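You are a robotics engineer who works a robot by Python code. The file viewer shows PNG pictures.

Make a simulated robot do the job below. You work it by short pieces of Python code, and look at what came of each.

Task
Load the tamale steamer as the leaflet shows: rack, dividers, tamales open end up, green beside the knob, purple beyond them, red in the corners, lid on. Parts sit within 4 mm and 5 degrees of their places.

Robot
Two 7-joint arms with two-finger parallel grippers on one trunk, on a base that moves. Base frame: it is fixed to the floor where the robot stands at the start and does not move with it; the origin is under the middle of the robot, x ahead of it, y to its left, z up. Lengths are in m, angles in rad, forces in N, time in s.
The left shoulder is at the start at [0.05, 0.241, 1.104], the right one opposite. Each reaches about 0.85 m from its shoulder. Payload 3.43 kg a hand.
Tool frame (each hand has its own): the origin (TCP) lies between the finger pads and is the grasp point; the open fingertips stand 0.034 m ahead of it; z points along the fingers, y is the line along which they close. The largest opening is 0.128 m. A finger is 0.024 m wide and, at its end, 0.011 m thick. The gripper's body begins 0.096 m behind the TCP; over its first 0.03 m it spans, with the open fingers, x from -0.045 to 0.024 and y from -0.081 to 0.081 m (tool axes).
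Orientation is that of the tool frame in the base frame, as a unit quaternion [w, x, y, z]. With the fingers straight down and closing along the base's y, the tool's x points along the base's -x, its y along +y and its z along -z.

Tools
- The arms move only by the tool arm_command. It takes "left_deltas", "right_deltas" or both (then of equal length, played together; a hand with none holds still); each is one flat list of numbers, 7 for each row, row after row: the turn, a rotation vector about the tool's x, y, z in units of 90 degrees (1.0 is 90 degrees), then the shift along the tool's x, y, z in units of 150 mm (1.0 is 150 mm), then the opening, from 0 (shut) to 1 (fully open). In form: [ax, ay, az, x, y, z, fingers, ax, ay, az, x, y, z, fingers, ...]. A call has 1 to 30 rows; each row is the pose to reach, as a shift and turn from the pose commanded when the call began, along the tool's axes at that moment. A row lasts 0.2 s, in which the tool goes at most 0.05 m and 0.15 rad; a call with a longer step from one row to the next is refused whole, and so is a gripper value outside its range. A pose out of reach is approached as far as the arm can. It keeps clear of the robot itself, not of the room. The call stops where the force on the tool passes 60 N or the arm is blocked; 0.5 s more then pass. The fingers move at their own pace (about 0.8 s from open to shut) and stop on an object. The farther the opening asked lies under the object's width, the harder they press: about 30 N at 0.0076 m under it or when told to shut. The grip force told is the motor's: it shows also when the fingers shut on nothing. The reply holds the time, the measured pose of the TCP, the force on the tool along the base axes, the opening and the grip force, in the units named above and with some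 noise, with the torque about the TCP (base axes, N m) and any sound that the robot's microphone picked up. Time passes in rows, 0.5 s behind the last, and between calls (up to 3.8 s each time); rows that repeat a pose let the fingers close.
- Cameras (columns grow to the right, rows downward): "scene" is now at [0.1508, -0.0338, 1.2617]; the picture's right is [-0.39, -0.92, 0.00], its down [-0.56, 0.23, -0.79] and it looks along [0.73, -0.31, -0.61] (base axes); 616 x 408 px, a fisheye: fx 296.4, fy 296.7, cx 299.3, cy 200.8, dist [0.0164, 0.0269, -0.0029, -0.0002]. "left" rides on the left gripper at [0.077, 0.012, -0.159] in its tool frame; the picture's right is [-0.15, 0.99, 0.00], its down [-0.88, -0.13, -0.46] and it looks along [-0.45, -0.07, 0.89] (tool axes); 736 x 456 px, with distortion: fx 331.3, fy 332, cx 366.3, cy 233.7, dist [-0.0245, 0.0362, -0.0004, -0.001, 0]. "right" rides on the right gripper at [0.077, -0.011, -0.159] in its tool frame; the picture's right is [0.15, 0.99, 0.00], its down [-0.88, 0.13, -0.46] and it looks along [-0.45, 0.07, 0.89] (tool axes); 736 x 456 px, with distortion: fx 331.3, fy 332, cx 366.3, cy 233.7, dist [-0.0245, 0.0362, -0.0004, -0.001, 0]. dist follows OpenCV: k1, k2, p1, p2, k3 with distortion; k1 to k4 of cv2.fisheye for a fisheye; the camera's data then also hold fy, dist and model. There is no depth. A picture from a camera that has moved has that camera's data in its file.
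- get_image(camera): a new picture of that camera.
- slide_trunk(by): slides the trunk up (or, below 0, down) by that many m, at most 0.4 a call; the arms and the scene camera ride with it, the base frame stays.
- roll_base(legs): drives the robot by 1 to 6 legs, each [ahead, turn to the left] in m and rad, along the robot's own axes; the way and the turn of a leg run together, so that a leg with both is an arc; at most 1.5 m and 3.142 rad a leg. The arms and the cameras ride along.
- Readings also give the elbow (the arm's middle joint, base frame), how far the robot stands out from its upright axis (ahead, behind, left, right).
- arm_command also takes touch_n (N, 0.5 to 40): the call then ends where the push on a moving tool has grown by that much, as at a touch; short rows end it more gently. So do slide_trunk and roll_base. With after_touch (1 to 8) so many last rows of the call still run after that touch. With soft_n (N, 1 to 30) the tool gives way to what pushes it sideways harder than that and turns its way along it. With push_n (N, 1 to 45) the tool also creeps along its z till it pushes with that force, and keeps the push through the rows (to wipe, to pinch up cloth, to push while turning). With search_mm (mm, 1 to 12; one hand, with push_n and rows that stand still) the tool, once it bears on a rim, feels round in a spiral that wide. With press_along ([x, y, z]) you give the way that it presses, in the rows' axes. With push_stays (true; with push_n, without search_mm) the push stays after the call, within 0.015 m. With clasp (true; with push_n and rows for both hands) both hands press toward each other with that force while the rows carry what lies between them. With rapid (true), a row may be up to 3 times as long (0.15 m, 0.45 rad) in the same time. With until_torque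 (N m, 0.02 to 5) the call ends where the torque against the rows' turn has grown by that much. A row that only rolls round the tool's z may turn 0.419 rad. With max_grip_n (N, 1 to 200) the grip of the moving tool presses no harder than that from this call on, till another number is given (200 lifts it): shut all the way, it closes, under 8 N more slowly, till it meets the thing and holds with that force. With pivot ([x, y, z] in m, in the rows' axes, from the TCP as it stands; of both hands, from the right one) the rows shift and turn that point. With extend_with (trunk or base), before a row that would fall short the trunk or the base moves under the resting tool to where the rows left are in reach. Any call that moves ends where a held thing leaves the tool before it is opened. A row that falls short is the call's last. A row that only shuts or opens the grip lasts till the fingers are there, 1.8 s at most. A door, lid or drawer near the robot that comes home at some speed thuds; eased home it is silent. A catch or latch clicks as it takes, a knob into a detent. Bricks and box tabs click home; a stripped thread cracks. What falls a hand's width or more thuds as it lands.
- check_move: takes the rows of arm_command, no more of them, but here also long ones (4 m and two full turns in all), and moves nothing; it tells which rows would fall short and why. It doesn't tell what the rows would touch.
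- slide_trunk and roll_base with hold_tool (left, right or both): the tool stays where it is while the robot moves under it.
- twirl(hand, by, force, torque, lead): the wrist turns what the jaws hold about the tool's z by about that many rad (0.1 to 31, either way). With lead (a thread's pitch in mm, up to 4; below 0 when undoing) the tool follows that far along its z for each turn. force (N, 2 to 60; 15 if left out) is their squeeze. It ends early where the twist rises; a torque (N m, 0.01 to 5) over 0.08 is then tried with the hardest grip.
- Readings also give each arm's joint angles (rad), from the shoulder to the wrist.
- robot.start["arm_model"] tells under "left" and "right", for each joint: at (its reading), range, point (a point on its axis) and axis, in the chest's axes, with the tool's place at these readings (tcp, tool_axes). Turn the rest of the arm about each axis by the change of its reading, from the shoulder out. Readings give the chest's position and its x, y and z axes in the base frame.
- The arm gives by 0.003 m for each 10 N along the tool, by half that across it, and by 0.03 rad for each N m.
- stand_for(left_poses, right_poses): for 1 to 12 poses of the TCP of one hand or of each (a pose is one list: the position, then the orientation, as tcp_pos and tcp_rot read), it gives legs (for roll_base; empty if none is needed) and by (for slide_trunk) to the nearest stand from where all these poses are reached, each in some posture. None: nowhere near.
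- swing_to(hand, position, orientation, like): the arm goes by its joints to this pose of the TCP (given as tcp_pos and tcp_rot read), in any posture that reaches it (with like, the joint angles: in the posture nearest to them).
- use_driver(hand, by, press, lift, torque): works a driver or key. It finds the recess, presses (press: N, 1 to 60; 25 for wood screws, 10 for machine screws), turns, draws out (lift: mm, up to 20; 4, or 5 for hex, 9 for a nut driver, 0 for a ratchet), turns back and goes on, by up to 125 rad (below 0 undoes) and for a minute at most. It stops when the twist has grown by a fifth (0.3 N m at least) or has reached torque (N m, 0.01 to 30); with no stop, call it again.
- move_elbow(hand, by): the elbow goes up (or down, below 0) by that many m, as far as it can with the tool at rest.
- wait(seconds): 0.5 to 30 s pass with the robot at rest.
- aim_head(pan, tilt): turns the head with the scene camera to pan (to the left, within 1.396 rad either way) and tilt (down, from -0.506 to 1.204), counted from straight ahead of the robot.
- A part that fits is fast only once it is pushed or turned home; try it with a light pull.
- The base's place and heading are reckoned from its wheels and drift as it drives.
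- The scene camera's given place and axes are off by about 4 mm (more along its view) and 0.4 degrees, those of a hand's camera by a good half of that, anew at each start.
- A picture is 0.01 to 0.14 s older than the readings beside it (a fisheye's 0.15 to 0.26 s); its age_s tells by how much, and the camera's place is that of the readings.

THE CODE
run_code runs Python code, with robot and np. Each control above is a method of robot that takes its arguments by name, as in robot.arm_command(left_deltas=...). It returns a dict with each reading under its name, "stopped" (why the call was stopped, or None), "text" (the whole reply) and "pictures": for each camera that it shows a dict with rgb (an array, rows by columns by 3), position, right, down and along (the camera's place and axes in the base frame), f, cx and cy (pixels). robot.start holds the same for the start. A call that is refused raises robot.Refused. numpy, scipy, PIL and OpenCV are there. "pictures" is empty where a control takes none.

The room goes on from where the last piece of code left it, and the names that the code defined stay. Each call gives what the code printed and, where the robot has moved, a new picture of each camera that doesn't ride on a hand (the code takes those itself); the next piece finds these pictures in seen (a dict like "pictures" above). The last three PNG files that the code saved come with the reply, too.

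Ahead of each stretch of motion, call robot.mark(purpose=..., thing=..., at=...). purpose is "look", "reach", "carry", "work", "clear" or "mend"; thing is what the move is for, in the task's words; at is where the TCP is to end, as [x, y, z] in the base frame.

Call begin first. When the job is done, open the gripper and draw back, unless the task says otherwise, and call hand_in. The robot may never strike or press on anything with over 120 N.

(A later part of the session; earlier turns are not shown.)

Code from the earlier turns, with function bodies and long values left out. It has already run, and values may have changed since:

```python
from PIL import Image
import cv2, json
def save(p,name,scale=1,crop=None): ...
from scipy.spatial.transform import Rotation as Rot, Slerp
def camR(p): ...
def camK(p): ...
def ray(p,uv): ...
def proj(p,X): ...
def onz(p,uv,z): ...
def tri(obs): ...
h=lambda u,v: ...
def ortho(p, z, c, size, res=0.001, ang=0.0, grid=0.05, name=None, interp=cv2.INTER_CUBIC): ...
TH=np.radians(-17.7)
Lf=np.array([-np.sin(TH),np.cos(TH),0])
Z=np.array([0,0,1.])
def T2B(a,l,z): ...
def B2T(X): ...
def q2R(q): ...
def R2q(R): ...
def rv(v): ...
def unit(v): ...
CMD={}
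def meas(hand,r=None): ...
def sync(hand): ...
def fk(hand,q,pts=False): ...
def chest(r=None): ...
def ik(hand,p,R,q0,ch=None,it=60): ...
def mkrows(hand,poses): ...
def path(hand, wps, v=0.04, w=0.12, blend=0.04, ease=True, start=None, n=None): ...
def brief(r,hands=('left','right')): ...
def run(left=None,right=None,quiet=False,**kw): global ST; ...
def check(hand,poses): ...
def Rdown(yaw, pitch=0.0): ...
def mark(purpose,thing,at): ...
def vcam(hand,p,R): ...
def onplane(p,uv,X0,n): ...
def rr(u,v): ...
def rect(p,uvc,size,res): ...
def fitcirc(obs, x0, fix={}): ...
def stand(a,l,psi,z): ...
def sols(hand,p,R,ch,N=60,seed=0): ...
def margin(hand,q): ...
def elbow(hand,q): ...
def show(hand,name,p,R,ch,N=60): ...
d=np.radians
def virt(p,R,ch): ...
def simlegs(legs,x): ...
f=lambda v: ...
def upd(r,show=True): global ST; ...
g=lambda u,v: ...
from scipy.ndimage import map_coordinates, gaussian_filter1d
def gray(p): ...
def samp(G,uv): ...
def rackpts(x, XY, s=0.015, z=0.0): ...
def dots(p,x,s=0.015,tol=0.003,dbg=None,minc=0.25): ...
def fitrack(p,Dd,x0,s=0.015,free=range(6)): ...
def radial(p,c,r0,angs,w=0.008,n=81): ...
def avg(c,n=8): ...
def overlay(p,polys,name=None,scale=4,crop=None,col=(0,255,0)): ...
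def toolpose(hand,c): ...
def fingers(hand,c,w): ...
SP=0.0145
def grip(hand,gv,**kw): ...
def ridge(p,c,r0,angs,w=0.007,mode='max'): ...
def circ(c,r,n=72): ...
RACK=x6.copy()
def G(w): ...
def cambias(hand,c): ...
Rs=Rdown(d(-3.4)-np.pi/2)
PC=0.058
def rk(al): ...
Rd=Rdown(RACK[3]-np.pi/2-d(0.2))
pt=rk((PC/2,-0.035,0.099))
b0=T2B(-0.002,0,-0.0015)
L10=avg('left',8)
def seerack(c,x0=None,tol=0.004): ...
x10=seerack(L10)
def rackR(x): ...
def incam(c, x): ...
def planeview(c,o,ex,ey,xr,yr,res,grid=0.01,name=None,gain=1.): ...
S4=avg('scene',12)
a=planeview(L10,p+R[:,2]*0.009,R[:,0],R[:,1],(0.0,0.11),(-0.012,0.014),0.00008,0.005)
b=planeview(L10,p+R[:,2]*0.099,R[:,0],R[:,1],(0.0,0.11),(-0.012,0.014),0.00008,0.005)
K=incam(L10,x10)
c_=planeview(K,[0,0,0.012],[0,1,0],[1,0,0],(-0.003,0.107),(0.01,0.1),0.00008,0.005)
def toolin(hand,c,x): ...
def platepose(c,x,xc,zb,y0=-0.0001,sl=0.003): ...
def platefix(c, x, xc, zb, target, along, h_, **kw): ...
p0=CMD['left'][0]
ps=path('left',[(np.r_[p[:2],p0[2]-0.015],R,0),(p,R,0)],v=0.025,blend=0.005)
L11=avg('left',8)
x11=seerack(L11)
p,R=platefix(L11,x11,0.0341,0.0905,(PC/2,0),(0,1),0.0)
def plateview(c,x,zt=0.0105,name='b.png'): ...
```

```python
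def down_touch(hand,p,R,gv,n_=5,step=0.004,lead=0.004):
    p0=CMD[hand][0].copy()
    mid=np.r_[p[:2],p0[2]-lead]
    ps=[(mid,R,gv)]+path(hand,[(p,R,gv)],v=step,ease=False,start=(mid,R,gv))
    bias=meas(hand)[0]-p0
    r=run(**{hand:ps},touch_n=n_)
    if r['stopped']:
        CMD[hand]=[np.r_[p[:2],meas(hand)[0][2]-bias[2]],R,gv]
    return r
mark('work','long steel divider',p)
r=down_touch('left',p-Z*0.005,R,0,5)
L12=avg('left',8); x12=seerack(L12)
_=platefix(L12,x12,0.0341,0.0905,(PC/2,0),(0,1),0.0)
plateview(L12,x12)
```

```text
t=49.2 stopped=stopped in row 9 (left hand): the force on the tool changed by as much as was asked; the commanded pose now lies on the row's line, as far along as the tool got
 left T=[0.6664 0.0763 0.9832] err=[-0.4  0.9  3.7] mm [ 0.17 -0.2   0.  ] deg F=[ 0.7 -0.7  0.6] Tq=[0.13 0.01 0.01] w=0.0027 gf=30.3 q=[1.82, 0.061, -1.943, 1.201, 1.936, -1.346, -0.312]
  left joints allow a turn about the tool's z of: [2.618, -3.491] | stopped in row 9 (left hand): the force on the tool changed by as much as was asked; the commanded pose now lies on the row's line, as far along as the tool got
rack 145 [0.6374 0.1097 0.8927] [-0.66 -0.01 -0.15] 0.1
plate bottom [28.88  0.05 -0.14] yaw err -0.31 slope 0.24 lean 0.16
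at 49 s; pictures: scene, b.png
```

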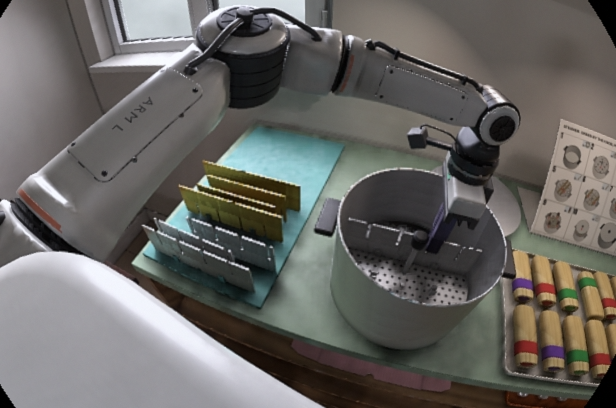

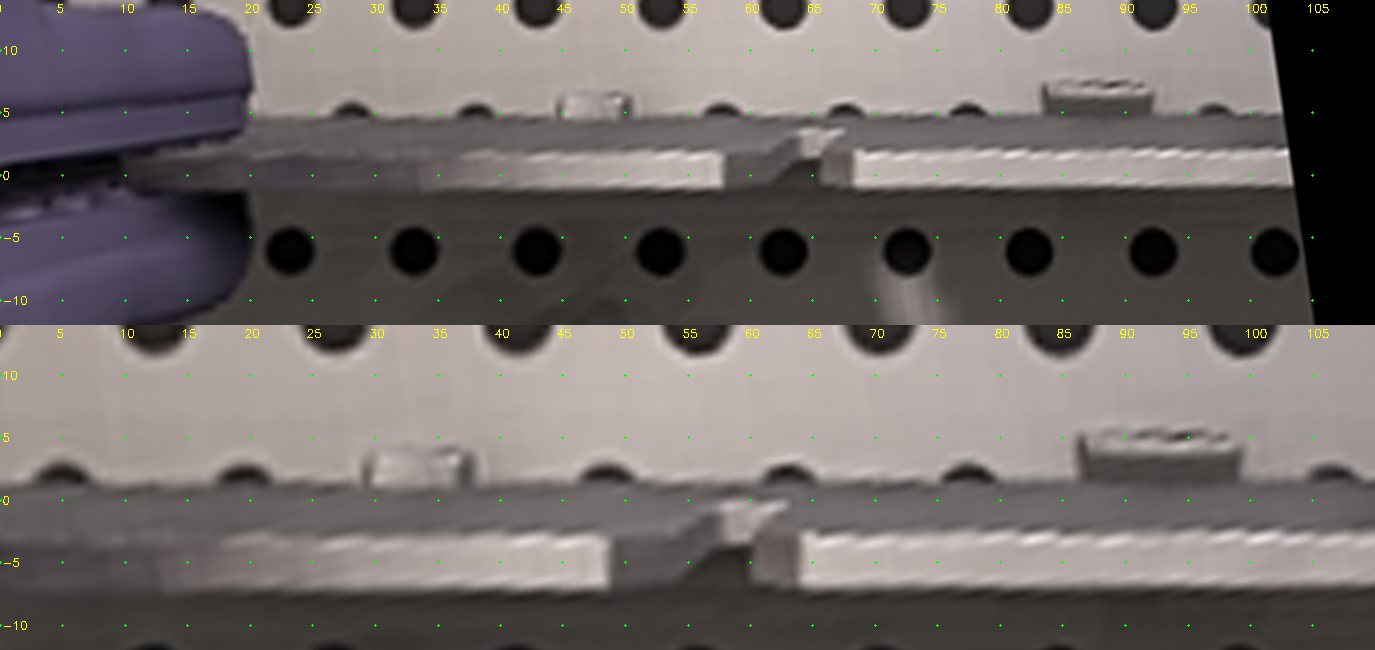

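```python
ZT=0.9485
def release_and_go(thing,nxt,a,l,w=0.014,wpre=0.03,via=None):
    p0,R0,_=CMD['left']
    mark('clear',thing,np.r_[p0[:2],1.09])
    run(left=[(p0,R0,G(w))],quiet=True)
    pre=T2B(a,l,ZT+0.034+0.022)-BL
    mark('reach',nxt,T2B(a,l,ZT+0.0105))
    Rs=Rdown(d(-3.4)-np.pi/2)
    ps=path('left',[(p0+Z*0.05,R0,G(w)),(np.r_[p0[:2],1.1]+Lf*0.01,R0,G(wpre)),(T2B(a,0.33,1.095),Rs,G(wpre)),(pre+Z*0.035,Rs,G(wpre)),(pre,Rs,G(wpre))],blend=0.03)
    t=check('left',ps); print(len(ps),t)
    if 'every row' in t: return run(left=ps)
def topedge(c,z,xr=(0.028,0.098),yr=(-0.009,0.009),name='a.png'):
    # top edge of a plate in the level plane z, in axes that follow the tool's heading
    p,R=toolpose('left',c); ex=unit([R[0,0],R[1,0],0]); ey=np.cross(ex,Z); o=np.r_[p[:2],z]
    xs=np.arange(xr[0],xr[1],0.0005); ys=np.arange(yr[0]-0.004,yr[1]+0.004,0.0001); Gy=gray(c)
    best=None
    for sl in np.arange(-0.04,0.0401,0.002):
        X=o+xs[None,:,None]*ex+(ys[:,None]+sl*(xs[None,:]-0.06))[...,None]*ey
        V=samp(Gy,proj(c,X.reshape(-1,3)).reshape(len(ys),len(xs),2)) if best is None or True else None
        m=V.mean(1); k=np.r_[-np.ones(10)*1.5,np.ones(30),-np.ones(10)*1.5]
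        s=np.convolve(m,k,'same'); s[:40]=-1e9; s[-40:]=-1e9; i=np.argmax(s)
        if best is None or s[i]>best[0]: best=(s[i],ys[i]-0.00005,sl,V[i-8:i+8].mean(0))
    _,y,sl,prof=best
    if name: planeview(c,o,ex,ey,(-0.13,0.12),(-0.04,0.04),0.00018,0.01,name)
    return o,ex,ey,y,sl,xs,prof
BL,_=cambias('left',L12); print(B2T(BL))
r=release_and_go('long steel divider','long steel divider',0.5315,0.462)
L13=avg('left',6)
o,ex,ey,y,sl,xs,prof=topedge(L13,ZT); print(y,sl,B2T(o),B2T(cambias('left',L13)[0]))
```

```text
[-0.0014 -0.0004 -0.0008]
16 every row is in reach
t=53.6 stopped=None
 left T=[0.5307 0.4636 1.0058] err=[-2.2  1.2  0.5] mm [-0.09  0.07  0.32] deg F=[ 0.5 -0.4 -0.4] Tq=[ 0.01 -0.01  0.05] w=0.0296 gf=0.1 q=[2.124, 1.534, -2.014, 2.356, 1.665, -1.635, -0.579]
  left joints allow a turn about the tool's z of: [2.269, -3.491]
0.0018499999999999105 0.008000000000000042 [0.5306 0.4627 0.9485] [-0.0023  0.0003 -0.0014]
at 54 s; pictures: scene, a.png
```

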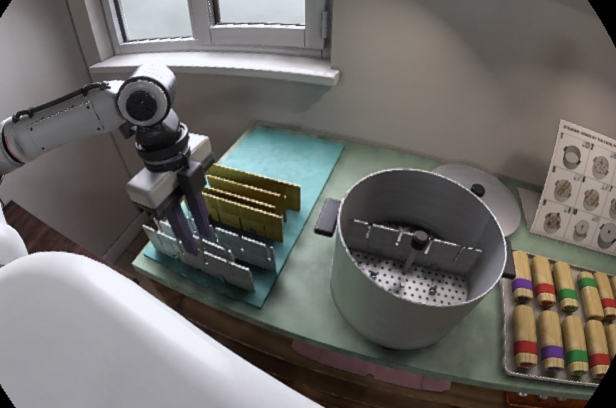

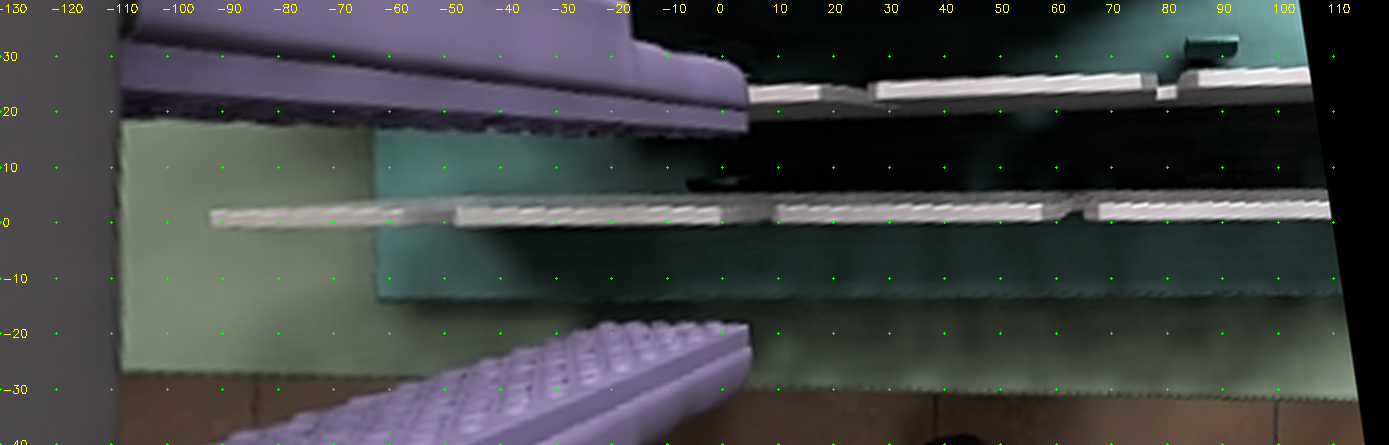

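```python
def pick_plate(c,dy_top,dy_neutral,sl,dx=0.,w=0.014):
    p,R=toolpose('left',c); pc,Rc,_=CMD['left']; ex=unit([R[0,0],R[1,0],0]); ey=np.cross(ex,Z)
    dz=ZT+0.0105-p[2]; Rn=rv(Z*-(sl-0.003))@Rc
    p1=pc+ex*dx+ey*dy_top; p2=pc+ex*dx+ey*dy_neutral+Z*dz
    ps=[(p1-Z*0.004,Rn,G(w)),(p1-Z*0.009,Rn,G(w)),(p1-Z*0.016,Rn,G(w))]
    ps+=path('left',[(p1-Z*0.034,Rn,G(w)),(p2,Rn,G(w))],v=0.012,blend=0.004,start=ps[-1])
    run(left=ps); return grip('left',0)
def carry_plate(thing,target,yaw,xc,h_,bias):
    p0,R0,_=CMD['left']; Rn=Rdown(RACK[3]+yaw-d(0.25))
    pt=rk((target[0],target[1],0.0905))-Rn[:,0]*xc-bias
    mark('carry',thing,pt)
    zc=1.148
    wp=[(p0+Z*0.06,R0,0),(np.r_[p0[:2],zc]-Lf*0.02,R0,0)]
    ps=path('left',wp+[(np.r_[pt[:2],zc],Rn,0)],v=0.035,blend=0.035)
    ps+=path('left',[(pt+Z*h_,Rn,0)],v=0.025,start=ps[-1])
    t=check('left',ps); print(len(ps),t)
    if 'every row' in t: return run(left=ps)
def slotpos(c,zt=0.0105):
    p,R=toolpose('left',c); xs=np.arange(0.02,0.1,0.0001)
    X=p+R[:,2]*zt+xs[None,:,None]*R[:,0]+np.linspace(-0.0001,0.0012,5)[:,None,None]*R[:,1]
    v=samp(gray(c),proj(c,X.reshape(-1,3)).reshape(5,len(xs),2)).mean(0); gr=np.gradient(gaussian_filter1d(v,2))
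    s=-gr[:-106]+gr[106:]; i=np.argmax(s); return xs[i]+0.0053
pick_plate(L13,0.0010,0.0005,sl)
r=carry_plate('long steel divider',(-PC/2,0),-np.pi/2,0.034,0.028,T2B(-0.0005,0.001,0))
L14=avg('left',8); x14=seerack(L14); xs_=slotpos(L14); print(xs_,slotpos(L11))
p,R=platefix(L14,x14,xs_-0.029,0.0905,(-PC/2,0),(0,1),0.0)
plateview(L14,x14)
```

```text
t=55.5 stopped=None
 left T=[0.5308 0.4621 0.9605] err=[-2.6 -0.3  0.1] mm [-0.18  0.14  0.1 ] deg F=[-0.9 -0.2 -0.1] Tq=[ 0.04 -0.02  0.03] w=0.0135 gf=0.0 q=[2.011, 1.532, -2.079, 2.358, 1.536, -1.511, -0.586]
  left joints allow a turn about the tool's z of: [2.269, -3.491]
t=56.4 stopped=None
 left T=[0.5313 0.4621 0.9605] err=[-2.2 -0.3  0.1] mm [-0.18  0.14  0.1 ] deg F=[ 0.1 -0.6 -0.2] Tq=[-0.03 -0.05  0.03] w=0.0027 gf=29.6 q=[2.011, 1.532, -2.079, 2.358, 1.536, -1.51, -0.585]
  left_mean force: [0.0, -0.11, -0.02] | right_mean force: [0.04, 0.13, 0.13] | left joints allow a turn about the tool's z of: [2.269, -3.491]
25 every row is in reach
t=61.9 stopped=None
 left T=[0.6092 0.0774 1.0126] err=[0.1 1.1 0.3] mm [-0.25  0.04  0.17] deg F=[ 0.7  0.7 -2.1] Tq=[-0.05 -0.01 -0.02] w=0.0027 gf=30.1 q=[1.937, 0.101, -1.934, 1.443, 1.99, -1.316, -0.138]
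  left joints allow a turn about the tool's z of: [2.793, -3.491]
rack 126 [0.6369 0.1082 0.8933] [-0.64 -0.06 -0.24] 0.1
0.06329999999999977 0.06309999999999977
plate bottom [-28.96   0.23  28.13] yaw err -0.02 slope -0.15 lean -0.2
at 62 s; pictures: scene, b.png
```

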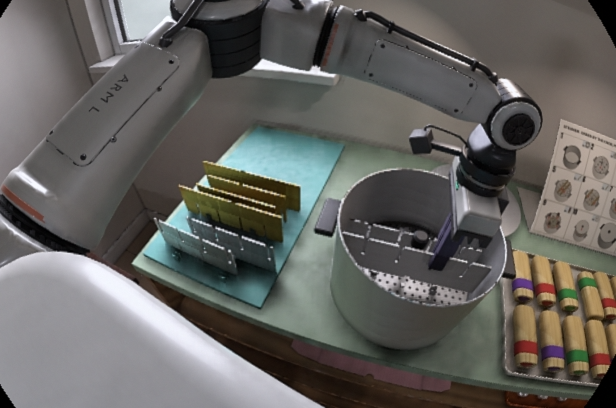

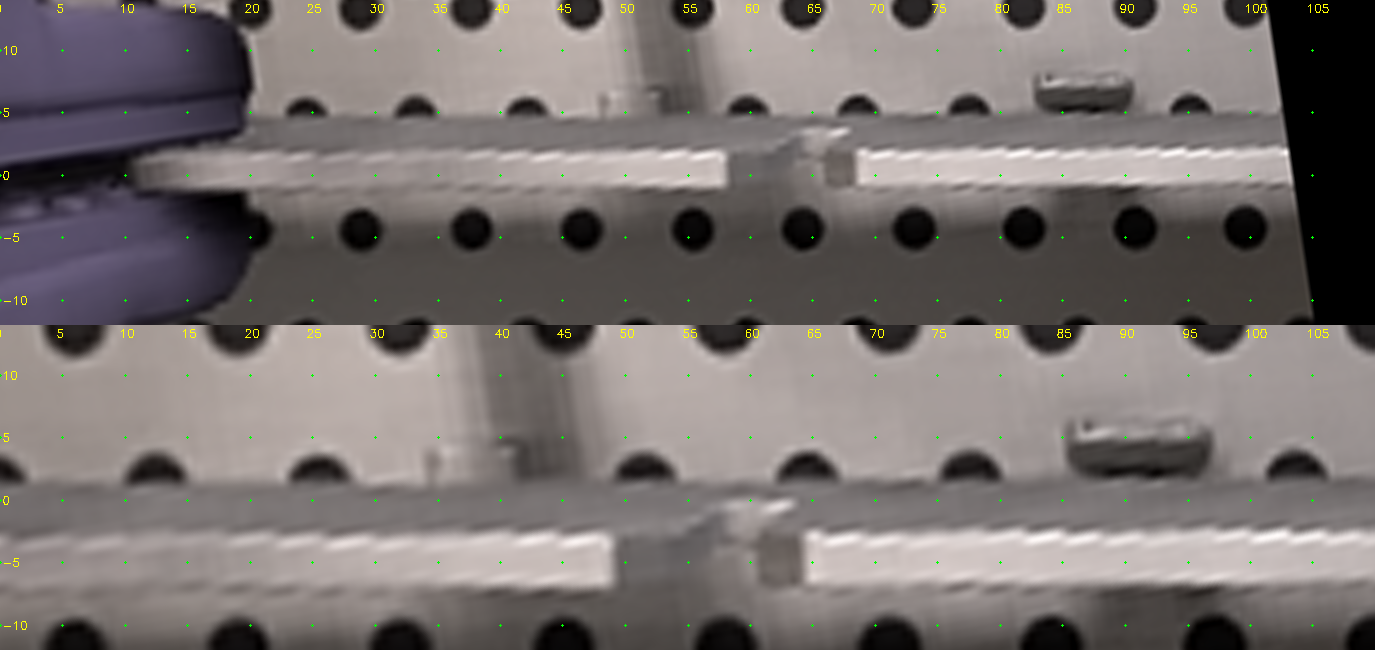

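```python
def seat(thing,p,R,xc,target,along,n_=5,zb=0.0905):
    mark('work',thing,p)
    r=down_touch('left',p-Z*0.005,R,0,n_)
    c=avg('left',6); x=seerack(c); platefix(c,x,xc,zb,target,along,0.0)
    B,_,_=platepose(c,x,xc,zb); return c,x,B
L15,x15,B=seat('long steel divider',p,R,xs_-0.029,(-PC/2,0),(0,1))
if abs(B[2])<0.0015:
    BL=T2B(-0.002,0,-0.0012)
    r=release_and_go('long steel divider','short steel divider',0.5895,0.447)
    L16=avg('left',6)
    o,ex,ey,y,sl,xs,prof=topedge(L16,ZT); print(y,sl,B2T(o),B2T(cambias('left',L16)[0]))
```

```text
t=64.3 stopped=stopped in row 9 (left hand): the force on the tool changed by as much as was asked; the commanded pose now lies on the row's line, as far along as the tool got
 left T=[0.6082 0.0769 0.984 ] err=[-0.9  1.   4.9] mm [-0.24  0.07  0.3 ] deg F=[0.8 0.1 0.8] Tq=[ 0.04 -0.02 -0.01] w=0.0027 gf=29.8 q=[1.887, 0.094, -1.957, 1.445, 1.944, -1.276, -0.124]
  left joints allow a turn about the tool's z of: [2.793, -3.491] | stopped in row 9 (left hand): the force on the tool changed by as much as was asked; the commanded pose now lies on the row's line, as far along as the tool got
rack 123 [0.6382 0.1095 0.8942] [-0.63 -0.   -0.26] 0.15
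plate bottom [-28.76  -0.33   0.33] yaw err 0.03 slope -0.08 lean -0.16
15 every row is in reach
t=68.3 stopped=None
 left T=[0.5908 0.4471 1.0063] err=[-0.7  0.1  0.6] mm [0.07 0.09 0.07] deg F=[ 0.6 -0.1 -0.6] Tq=[0.01 0.03 0.01] w=0.0296 gf=0.2 q=[2.091, 1.337, -2.039, 2.143, 1.691, -1.545, -0.627]
  left joints allow a turn about the tool's z of: [2.269, -3.491]
-0.0021500000000000655 0.008000000000000042 [0.591  0.4473 0.9485] [-0.0005  0.0003 -0.0001]
at 68 s; pictures: scene, a.png
```

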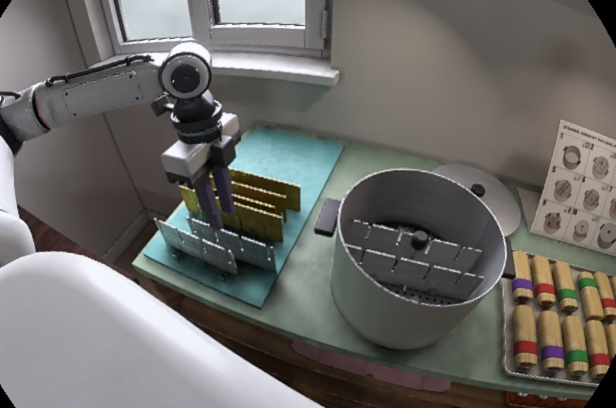

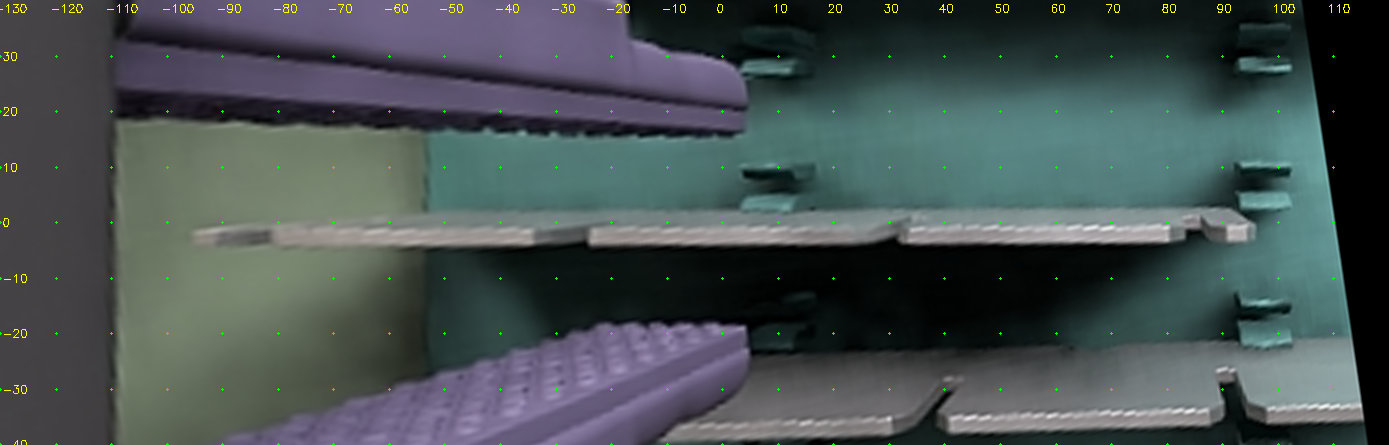

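```python
def slots(c,zt,lo,hi):
    p,R=toolpose('left',c); xs=np.arange(lo-0.0053,hi+0.0053,0.0001)
    X=p+R[:,2]*zt+xs[None,:,None]*R[:,0]+np.linspace(-0.0001,0.0012,5)[:,None,None]*R[:,1]
    v=samp(gray(c),proj(c,X.reshape(-1,3)).reshape(5,len(xs),2)).mean(0); gr=np.gradient(gaussian_filter1d(v,2))
    s=-gr[:-106]+gr[106:]; i=np.argmax(s); return xs[i]+0.0053
pick_plate(L16,-0.0028,-0.0028,0.006)
r=carry_plate('short steel divider',(1.5*PC,0),-np.pi/2,0.0,0.030,T2B(-0.0005,0.001,0))
L17=avg('left',8); x17=seerack(L17); xs_=slots(L17,0.0105,0.078,0.094); print(xs_,slots(L17,0.0105,0.024,0.036))
p,R=platefix(L17,x17,xs_-0.087,0.0905,(1.5*PC,0),(0,1),0.0)
plateview(L17,x17)
```

```text
t=70.1 stopped=None
 left T=[0.5875 0.447  0.96  ] err=[-1.2 -0.2  0.9] mm [0.07 0.09 0.24] deg F=[-0.3  0.  -0.8] Tq=[ 0.01 -0.02  0.05] w=0.0136 gf=0.1 q=[2.023, 1.335, -2.131, 2.161, 1.59, -1.415, -0.607]
  left joints allow a turn about the tool's z of: [2.269, -3.491]
t=70.6 stopped=None
 left T=[0.588  0.4462 0.9591] err=[-0.7 -1.   0. ] mm [0.07 0.09 0.24] deg F=[ 1.1  0.6 -0.8] Tq=[ 0.03 -0.02 -0.01] w=0.0025 gf=30.0 q=[2.019, 1.335, -2.131, 2.162, 1.588, -1.414, -0.607]
  left_mean force: [-0.02, -0.05, -0.47] | right_mean force: [0.4, 0.36, 0.17] | left joints allow a turn about the tool's z of: [2.269, -3.491]
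24 every row is in reach
t=75.8 stopped=None
 left T=[0.7251 0.1104 1.0142] err=[-0.6  1.3 -0.1] mm [0.14 0.18 0.17] deg F=[ 0.4  0.1 -1.4] Tq=[-0.01  0.01 -0.01] w=0.0023 gf=29.8 q=[1.827, 0.093, -1.934, 1.0, 1.974, -1.438, -0.525]
  left joints allow a turn about the tool's z of: [2.443, -3.665]
rack 84 [0.6368 0.1093 0.8934] [-0.68 -0.01 -0.14] 0.12
0.08660000000000025 0.026499999999999985
plate bottom [86.86 -0.07 31.  ] yaw err -0.02 slope 0.11 lean -0.13
at 76 s; pictures: scene, b.png
```

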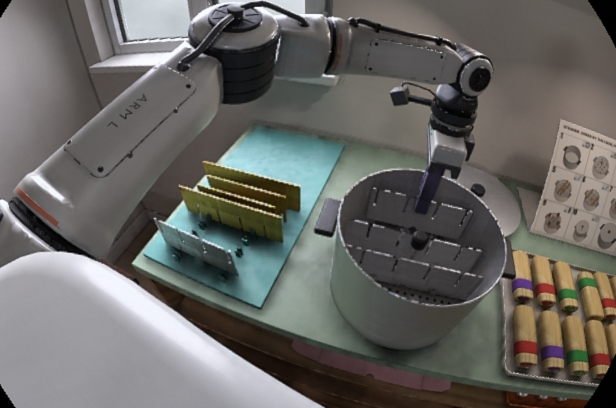

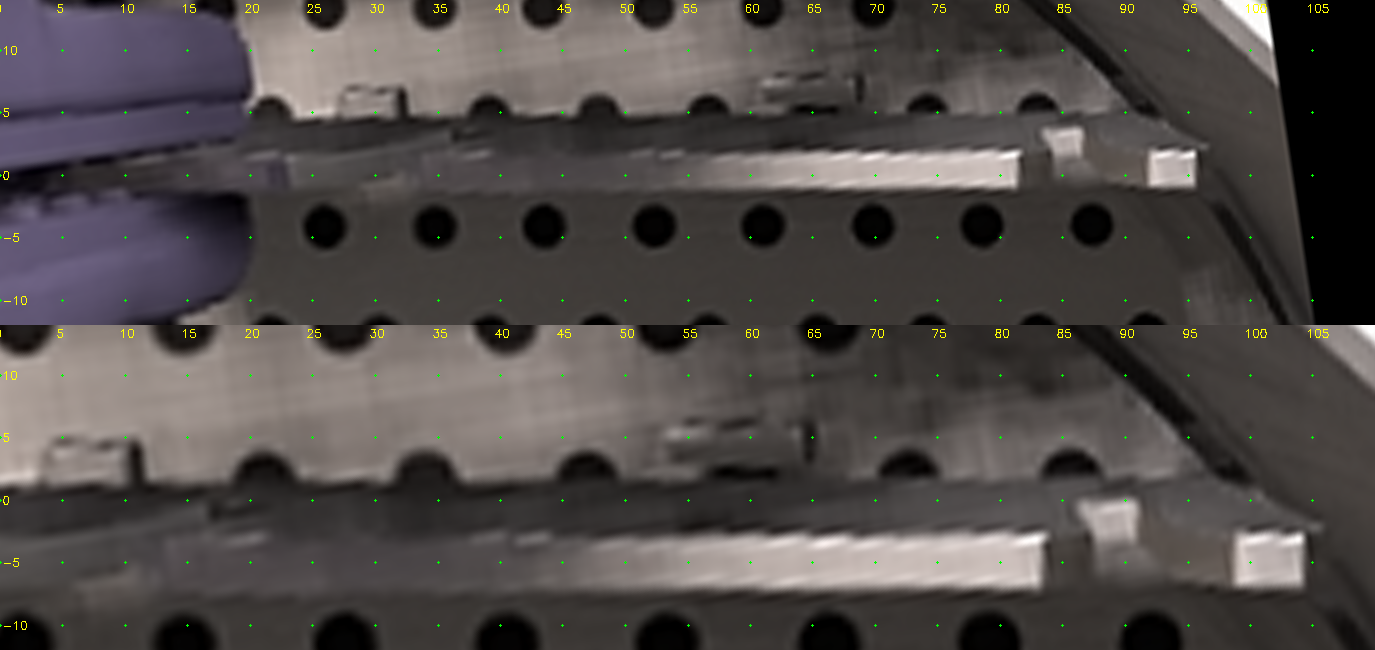

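```python
L18,x18,B=seat('short steel divider',p,R,xs_-0.087,(1.5*PC,0),(0,1))
if abs(B[2])<0.002:
    BL=T2B(-0.0012,0,-0.0007)
    r=release_and_go('short steel divider','short steel divider',0.5585,0.513)
    L19=avg('left',6)
    o,ex,ey,y,sl,xs,prof=topedge(L19,ZT); print(y,sl,B2T(o),B2T(cambias('left',L19)[0]))
```

```text
t=78.6 stopped=stopped in row 10 (left hand): the force on the tool changed by as much as was asked; the commanded pose now lies on the row's line, as far along as the tool got
 left T=[0.7254 0.1105 0.9832] err=[-0.4  1.2  4.9] mm [0.18 0.09 0.14] deg F=[-0.6 -0.1  0.1] Tq=[ 0.01 -0.04  0.05] w=0.0023 gf=30.0 q=[1.77, 0.096, -1.939, 1.011, 1.932, -1.391, -0.513]
  left joints allow a turn about the tool's z of: [2.443, -3.665] | stopped in row 10 (left hand): the force on the tool changed by as much as was asked; the commanded pose now lies on the row's line, as far along as the tool got
rack 69 [0.6381 0.1106 0.8925] [-0.67  0.05 -0.18] 0.08
plate bottom [87.03  0.12 -1.2 ] yaw err -0.01 slope 0.09 lean -0.13
17 every row is in reach
t=83.1 stopped=None
 left T=[0.5597 0.5137 1.002 ] err=[ 0.   0.7 -3.2] mm [-0.02  0.16  0.32] deg F=[-0.3 -0.7  0. ] Tq=[ 0.02 -0.04 -0.01] w=0.0302 gf=0.1 q=[2.101, 1.621, -1.99, 2.213, 1.62, -1.676, -0.799]
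  left joints allow a turn about the tool's z of: [2.094, -3.665]
0.002049999999999909 0.04000000000000007 [0.5588 0.5123 0.9485] [-0.0009 -0.0007 -0.0018]
at 83 s; pictures: scene, a.png
```

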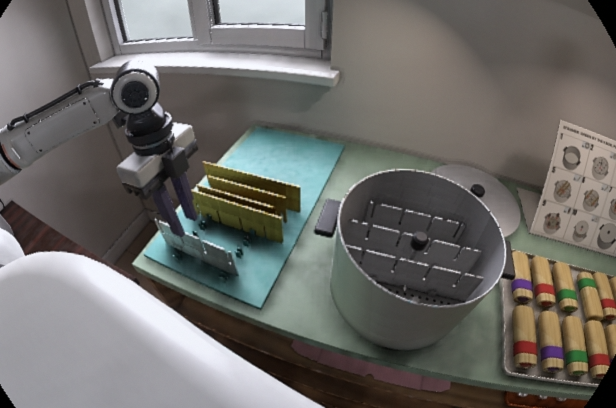

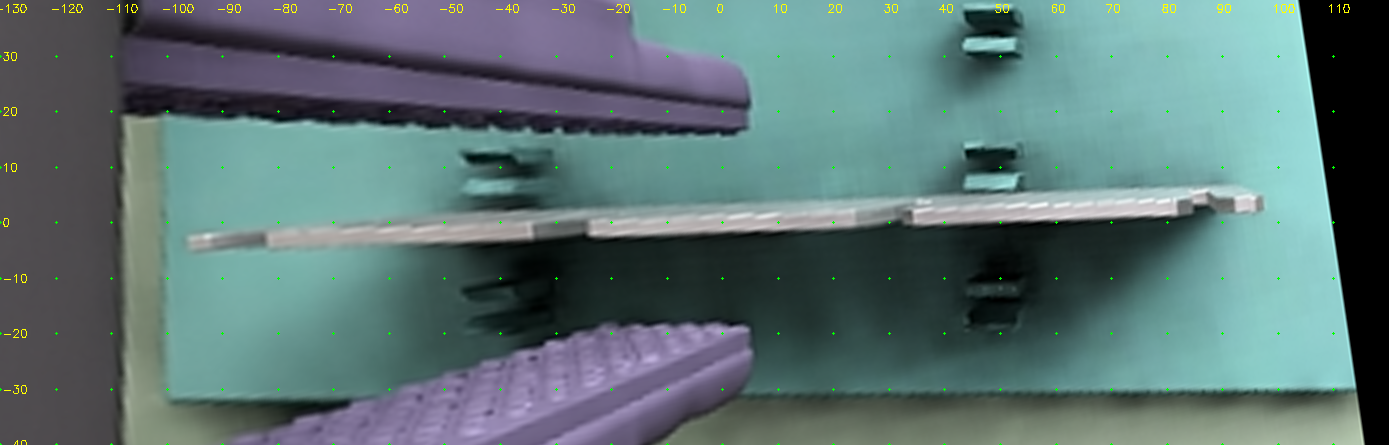

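```python
pick_plate(L19,-0.0007,-0.0007,0.036)
r=carry_plate('short steel divider',(-1.5*PC,0),-np.pi/2,0.0003,0.030,T2B(-0.0005,0.001,-0.001))
L20=avg('left',8); x20=seerack(L20); xs_=slots(L20,0.0105,0.078,0.094); print(xs_)
p,R=platefix(L20,x20,xs_-0.087,0.0905,(-1.5*PC,0),(0,1),0.0)
plateview(L20,x20)
```

```text
t=84.8 stopped=None
 left T=[0.5587 0.514  0.9594] err=[-0.3  1.  -1.4] mm [0.05 0.25 0.24] deg F=[0.8 0.1 0.3] Tq=[0.02 0.02 0.01] w=0.0142 gf=0.0 q=[2.0, 1.628, -2.051, 2.222, 1.522, -1.546, -0.833]
  left joints allow a turn about the tool's z of: [2.094, -3.84]
t=85.6 stopped=None
 left T=[0.5588 0.514  0.9594] err=[-0.2  1.  -1.4] mm [0.05 0.25 0.24] deg F=[-0.3 -0.6  1. ] Tq=[0.04 0.02 0.02] w=0.0024 gf=29.8 q=[2.0, 1.628, -2.051, 2.222, 1.522, -1.546, -0.833]
  left_mean force: [0.18, 0.22, -0.04] | right_mean force: [-0.26, 0.2, -0.13] | left joints allow a turn about the tool's z of: [2.094, -3.84]
25 every row is in reach
t=91.0 stopped=None
 left T=[0.5526 0.1108 1.0147] err=[ 0.9  0.2 -0.6] mm [0.   0.   0.17] deg F=[-0.4 -0.1 -0.2] Tq=[-0.03  0.01 -0.02] w=0.0023 gf=30.5 q=[2.012, 0.204, -1.934, 1.754, 1.969, -1.255, 0.047]
  left joints allow a turn about the tool's z of: [3.142, -3.491]
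rack 74 [0.6377 0.1098 0.8936] [-0.67  0.04 -0.06] 0.1
0.08760000000000027
plate bottom [-86.88   0.22  30.11] yaw err -0.1 slope 0.1 lean 0.03
at 91 s; pictures: scene, b.png
```

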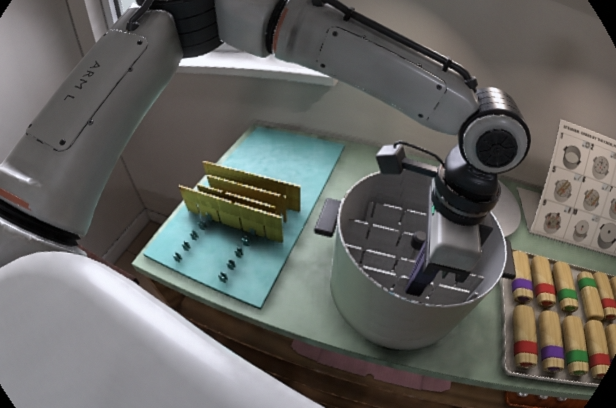

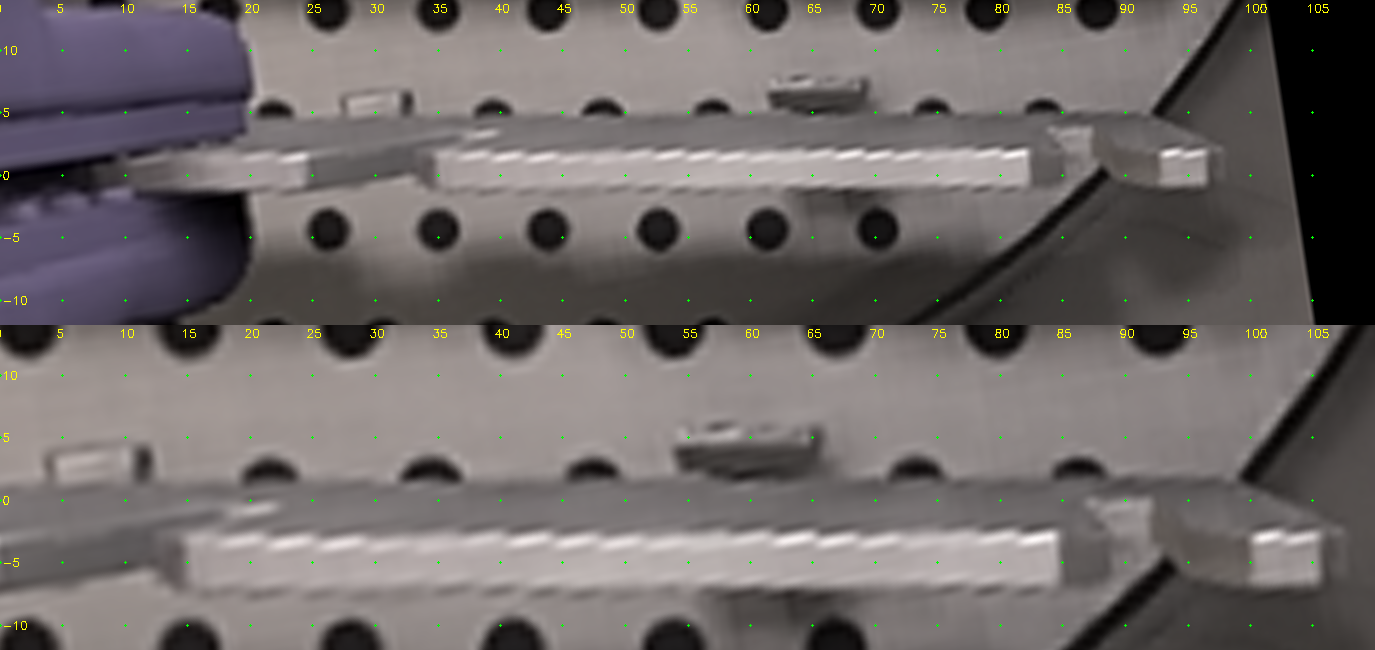

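```python
L21,x21,B=seat('short steel divider',p,R,xs_-0.087,(-1.5*PC,0),(0,1))
if abs(B[2])<0.002:
    BL=T2B(-0.001,0,-0.001)
    r=release_and_go('short steel divider','long brass divider',0.7546,0.425)
    L22=avg('left',8)
    o,ex,ey,y,sl,xs,prof=topedge(L22,ZT); print(y,sl,B2T(o),B2T(cambias('left',L22)[0]))
    S5=avg('scene',8); save(S5,'b.png',5,(320,160,520,320))
```

```text
t=93.5 stopped=stopped in row 9 (left hand): the force on the tool changed by as much as was asked; the commanded pose now lies on the row's line, as far along as the tool got
 left T=[0.5509 0.1105 0.9836] err=[-0.7 -0.   3.4] mm [ 0.1  -0.    0.06] deg F=[ 0.1 -0.4 -0.1] Tq=[ 0.    0.05 -0.03] w=0.0023 gf=30.3 q=[1.969, 0.187, -1.979, 1.761, 1.918, -1.196, 0.068]
  left joints allow a turn about the tool's z of: [3.142, -3.491] | stopped in row 9 (left hand): the force on the tool changed by as much as was asked; the commanded pose now lies on the row's line, as far along as the tool got
rack 72 [0.6366 0.1092 0.8936] [-0.66 -0.04 -0.16] 0.1
plate bottom [-86.95  -0.27  -0.8 ] yaw err -0.05 slope 0.03 lean 0.01
15 every row is in reach
t=97.9 stopped=None
 left T=[0.7548 0.425  1.0036] err=[-0.8  0.  -1.9] mm [-0.07 -0.09  0.16] deg F=[-0.2 -0.4 -0.1] Tq=[-0.03  0.01 -0.01] w=0.0296 gf=0.1 q=[1.943, 0.892, -2.049, 1.419, 1.829, -1.428, -0.948]
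  left joints allow a turn about the tool's z of: [1.92, -4.014]
0.0004499999999999189 0.008000000000000042 [0.754  0.425  0.9485] [-0.0016 -0.     -0.0021]
at 98 s; pictures: scene, a.png, b.png
```

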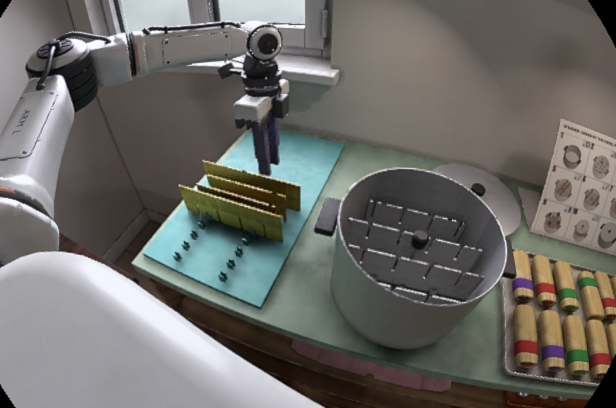

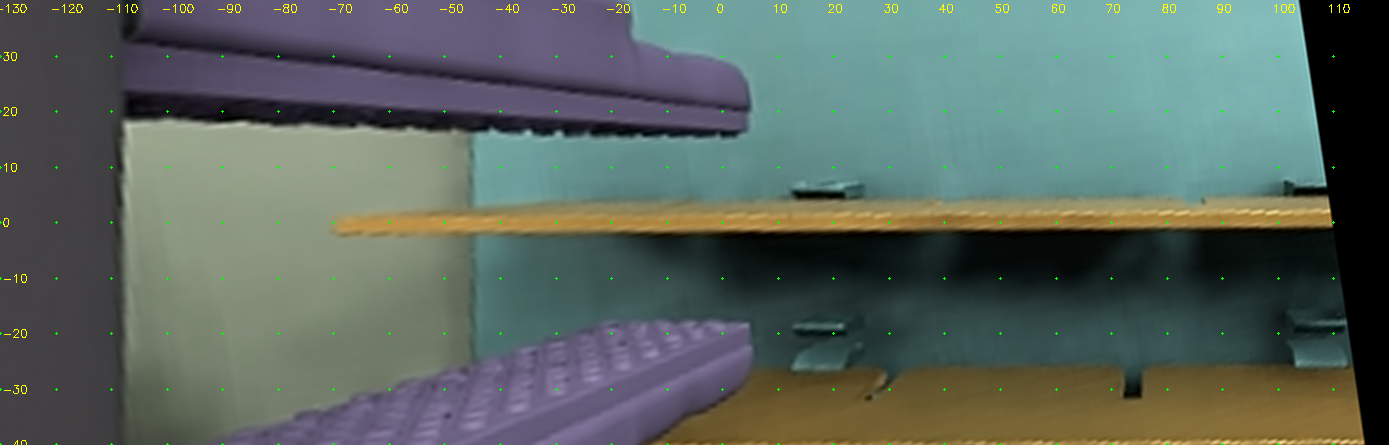

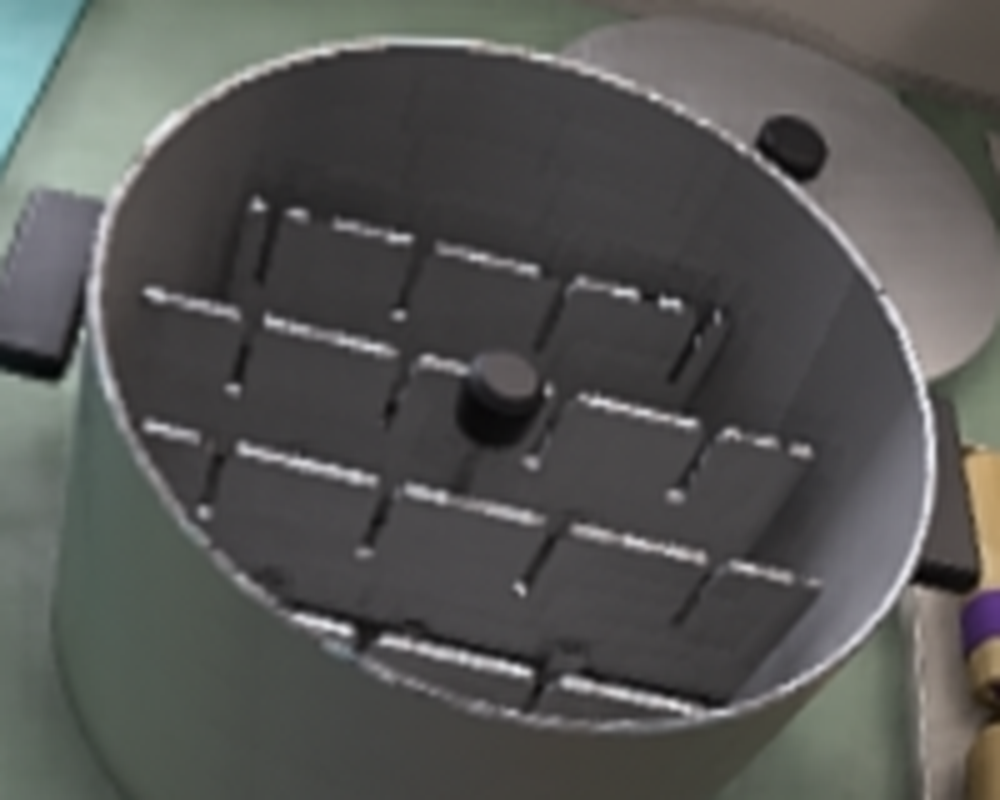

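```python
pick_plate(L22,-0.0006,-0.0006,0.006,dx=-0.001)
r=carry_plate('long brass divider',(0,-PC/2),0,0.0578,0.095,T2B(0,0.0,-0.001))
L23=avg('left',8); x23=seerack(L23)
p,R=platefix(L23,x23,0.0578,0.0905,(0,-PC/2),(-1,0),0.0)
plateview(L23,x23); save(L23,'a.png',2)
```

```text
t=99.6 stopped=None
 left T=[0.7552 0.4234 0.9581] err=[ 0.3 -0.7 -3. ] mm [0.   0.   0.34] deg F=[-0.2  1.6  1.3] Tq=[ 0.   -0.01  0.  ] w=0.0134 gf=0.0 q=[1.854, 0.894, -2.053, 1.429, 1.787, -1.342, -0.932]
  left joints allow a turn about the tool's z of: [2.094, -4.014]
t=100.4 stopped=None
 left T=[0.7557 0.4233 0.9581] err=[ 0.7 -0.7 -3. ] mm [-0.14 -0.18 -0.08] deg F=[ 1.  -0.4  0. ] Tq=[-0.04 -0.07  0.04] w=0.0025 gf=29.8 q=[1.854, 0.894, -2.051, 1.431, 1.785, -1.34, -0.939]
  left_mean force: [0.34, -0.17, -0.12] | right_mean force: [-0.14, -0.27, -0.03] | left joints allow a turn about the tool's z of: [2.094, -4.014]
25 every row is in reach
t=105.8 stopped=None
 left T=[0.696  0.0827 1.0782] err=[ 0.4  1.6 -2.1] mm [-0.02  0.11  0.03] deg F=[-0.2 -0.4 -1.3] Tq=[ 0.02 -0.1   0.01] w=0.0025 gf=30.2 q=[2.023, -0.002, -2.059, 0.997, 2.217, -1.454, 1.056]
  left joints allow a turn about the tool's z of: [4.014, -2.094]
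rack 97 [0.6372 0.1098 0.893 ] [-0.66  0.09  0.07] 0.11
plate bottom [  0.   -27.7   94.92] yaw err -0.1 slope 0.19 lean -0.03
at 106 s; pictures: scene, b.png, a.png
```

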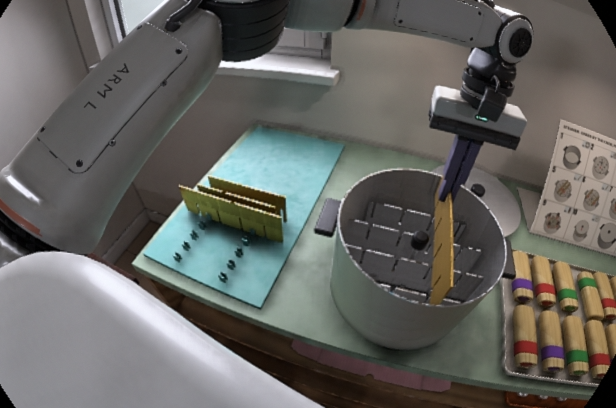

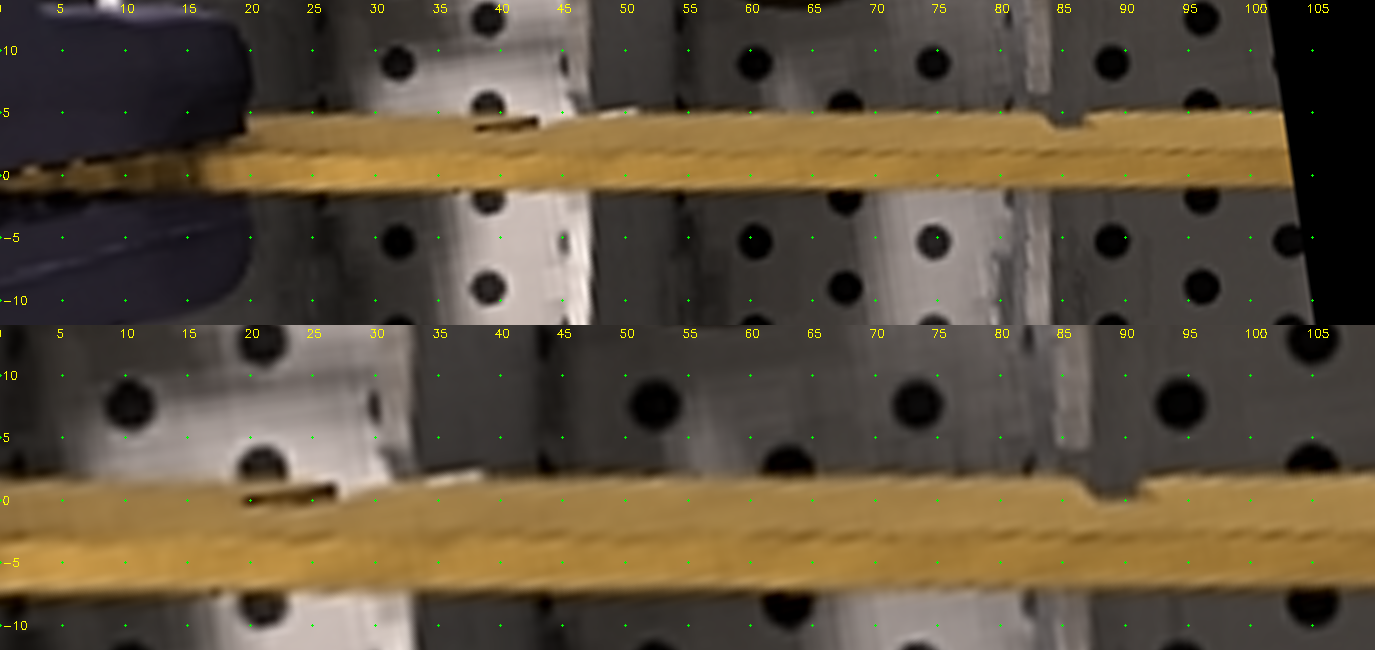

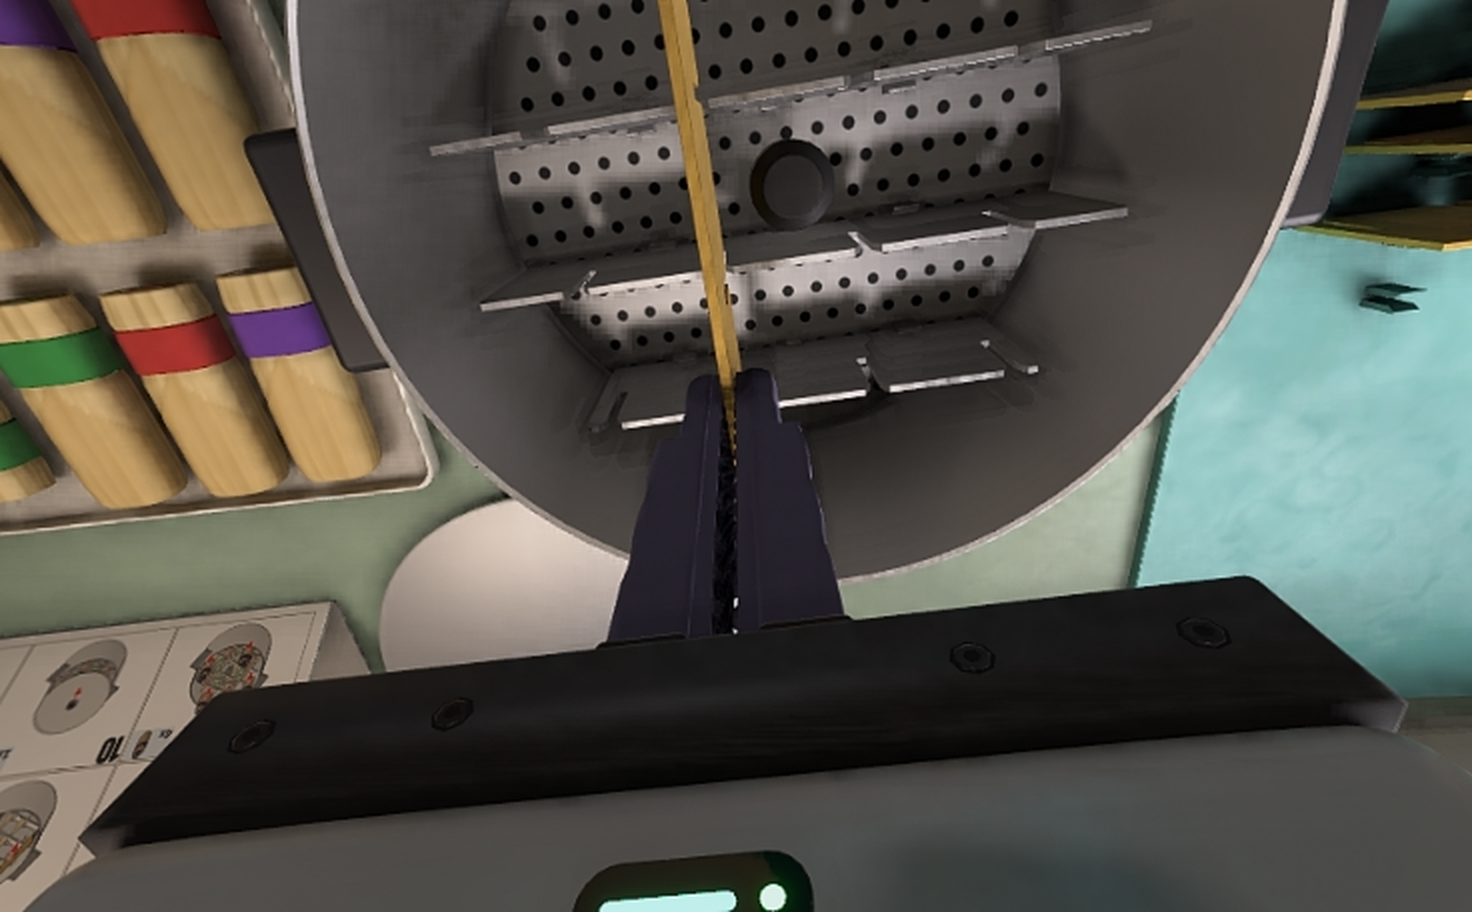

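```python
def topview(c,x,z=0.08,name='a.png',half=0.14,res=0.00025,grid=0.029,gain=1.3):
    return planeview(incam(c,x),[0,0,z],[0,-1,0],[1,0,0],(-half,half),(-half,half),res,grid,name,gain)
_=planeview(incam(L23,x23),[0,0,0.08],[0,-1,0],[1,0,0],(-0.135,0.135),(-0.05,0.11),0.0002,0.029,'a.png',1.4)
p,R=platefix(L23,x23,0.0584,0.0905,(0,-PC/2),(-1,0),0.0,y0=0.0003)
```

```text
plate bottom [ -0.6  -27.3   94.92] yaw err -0.1 slope 0.19 lean -0.03
at 106 s; pictures: a.png
```

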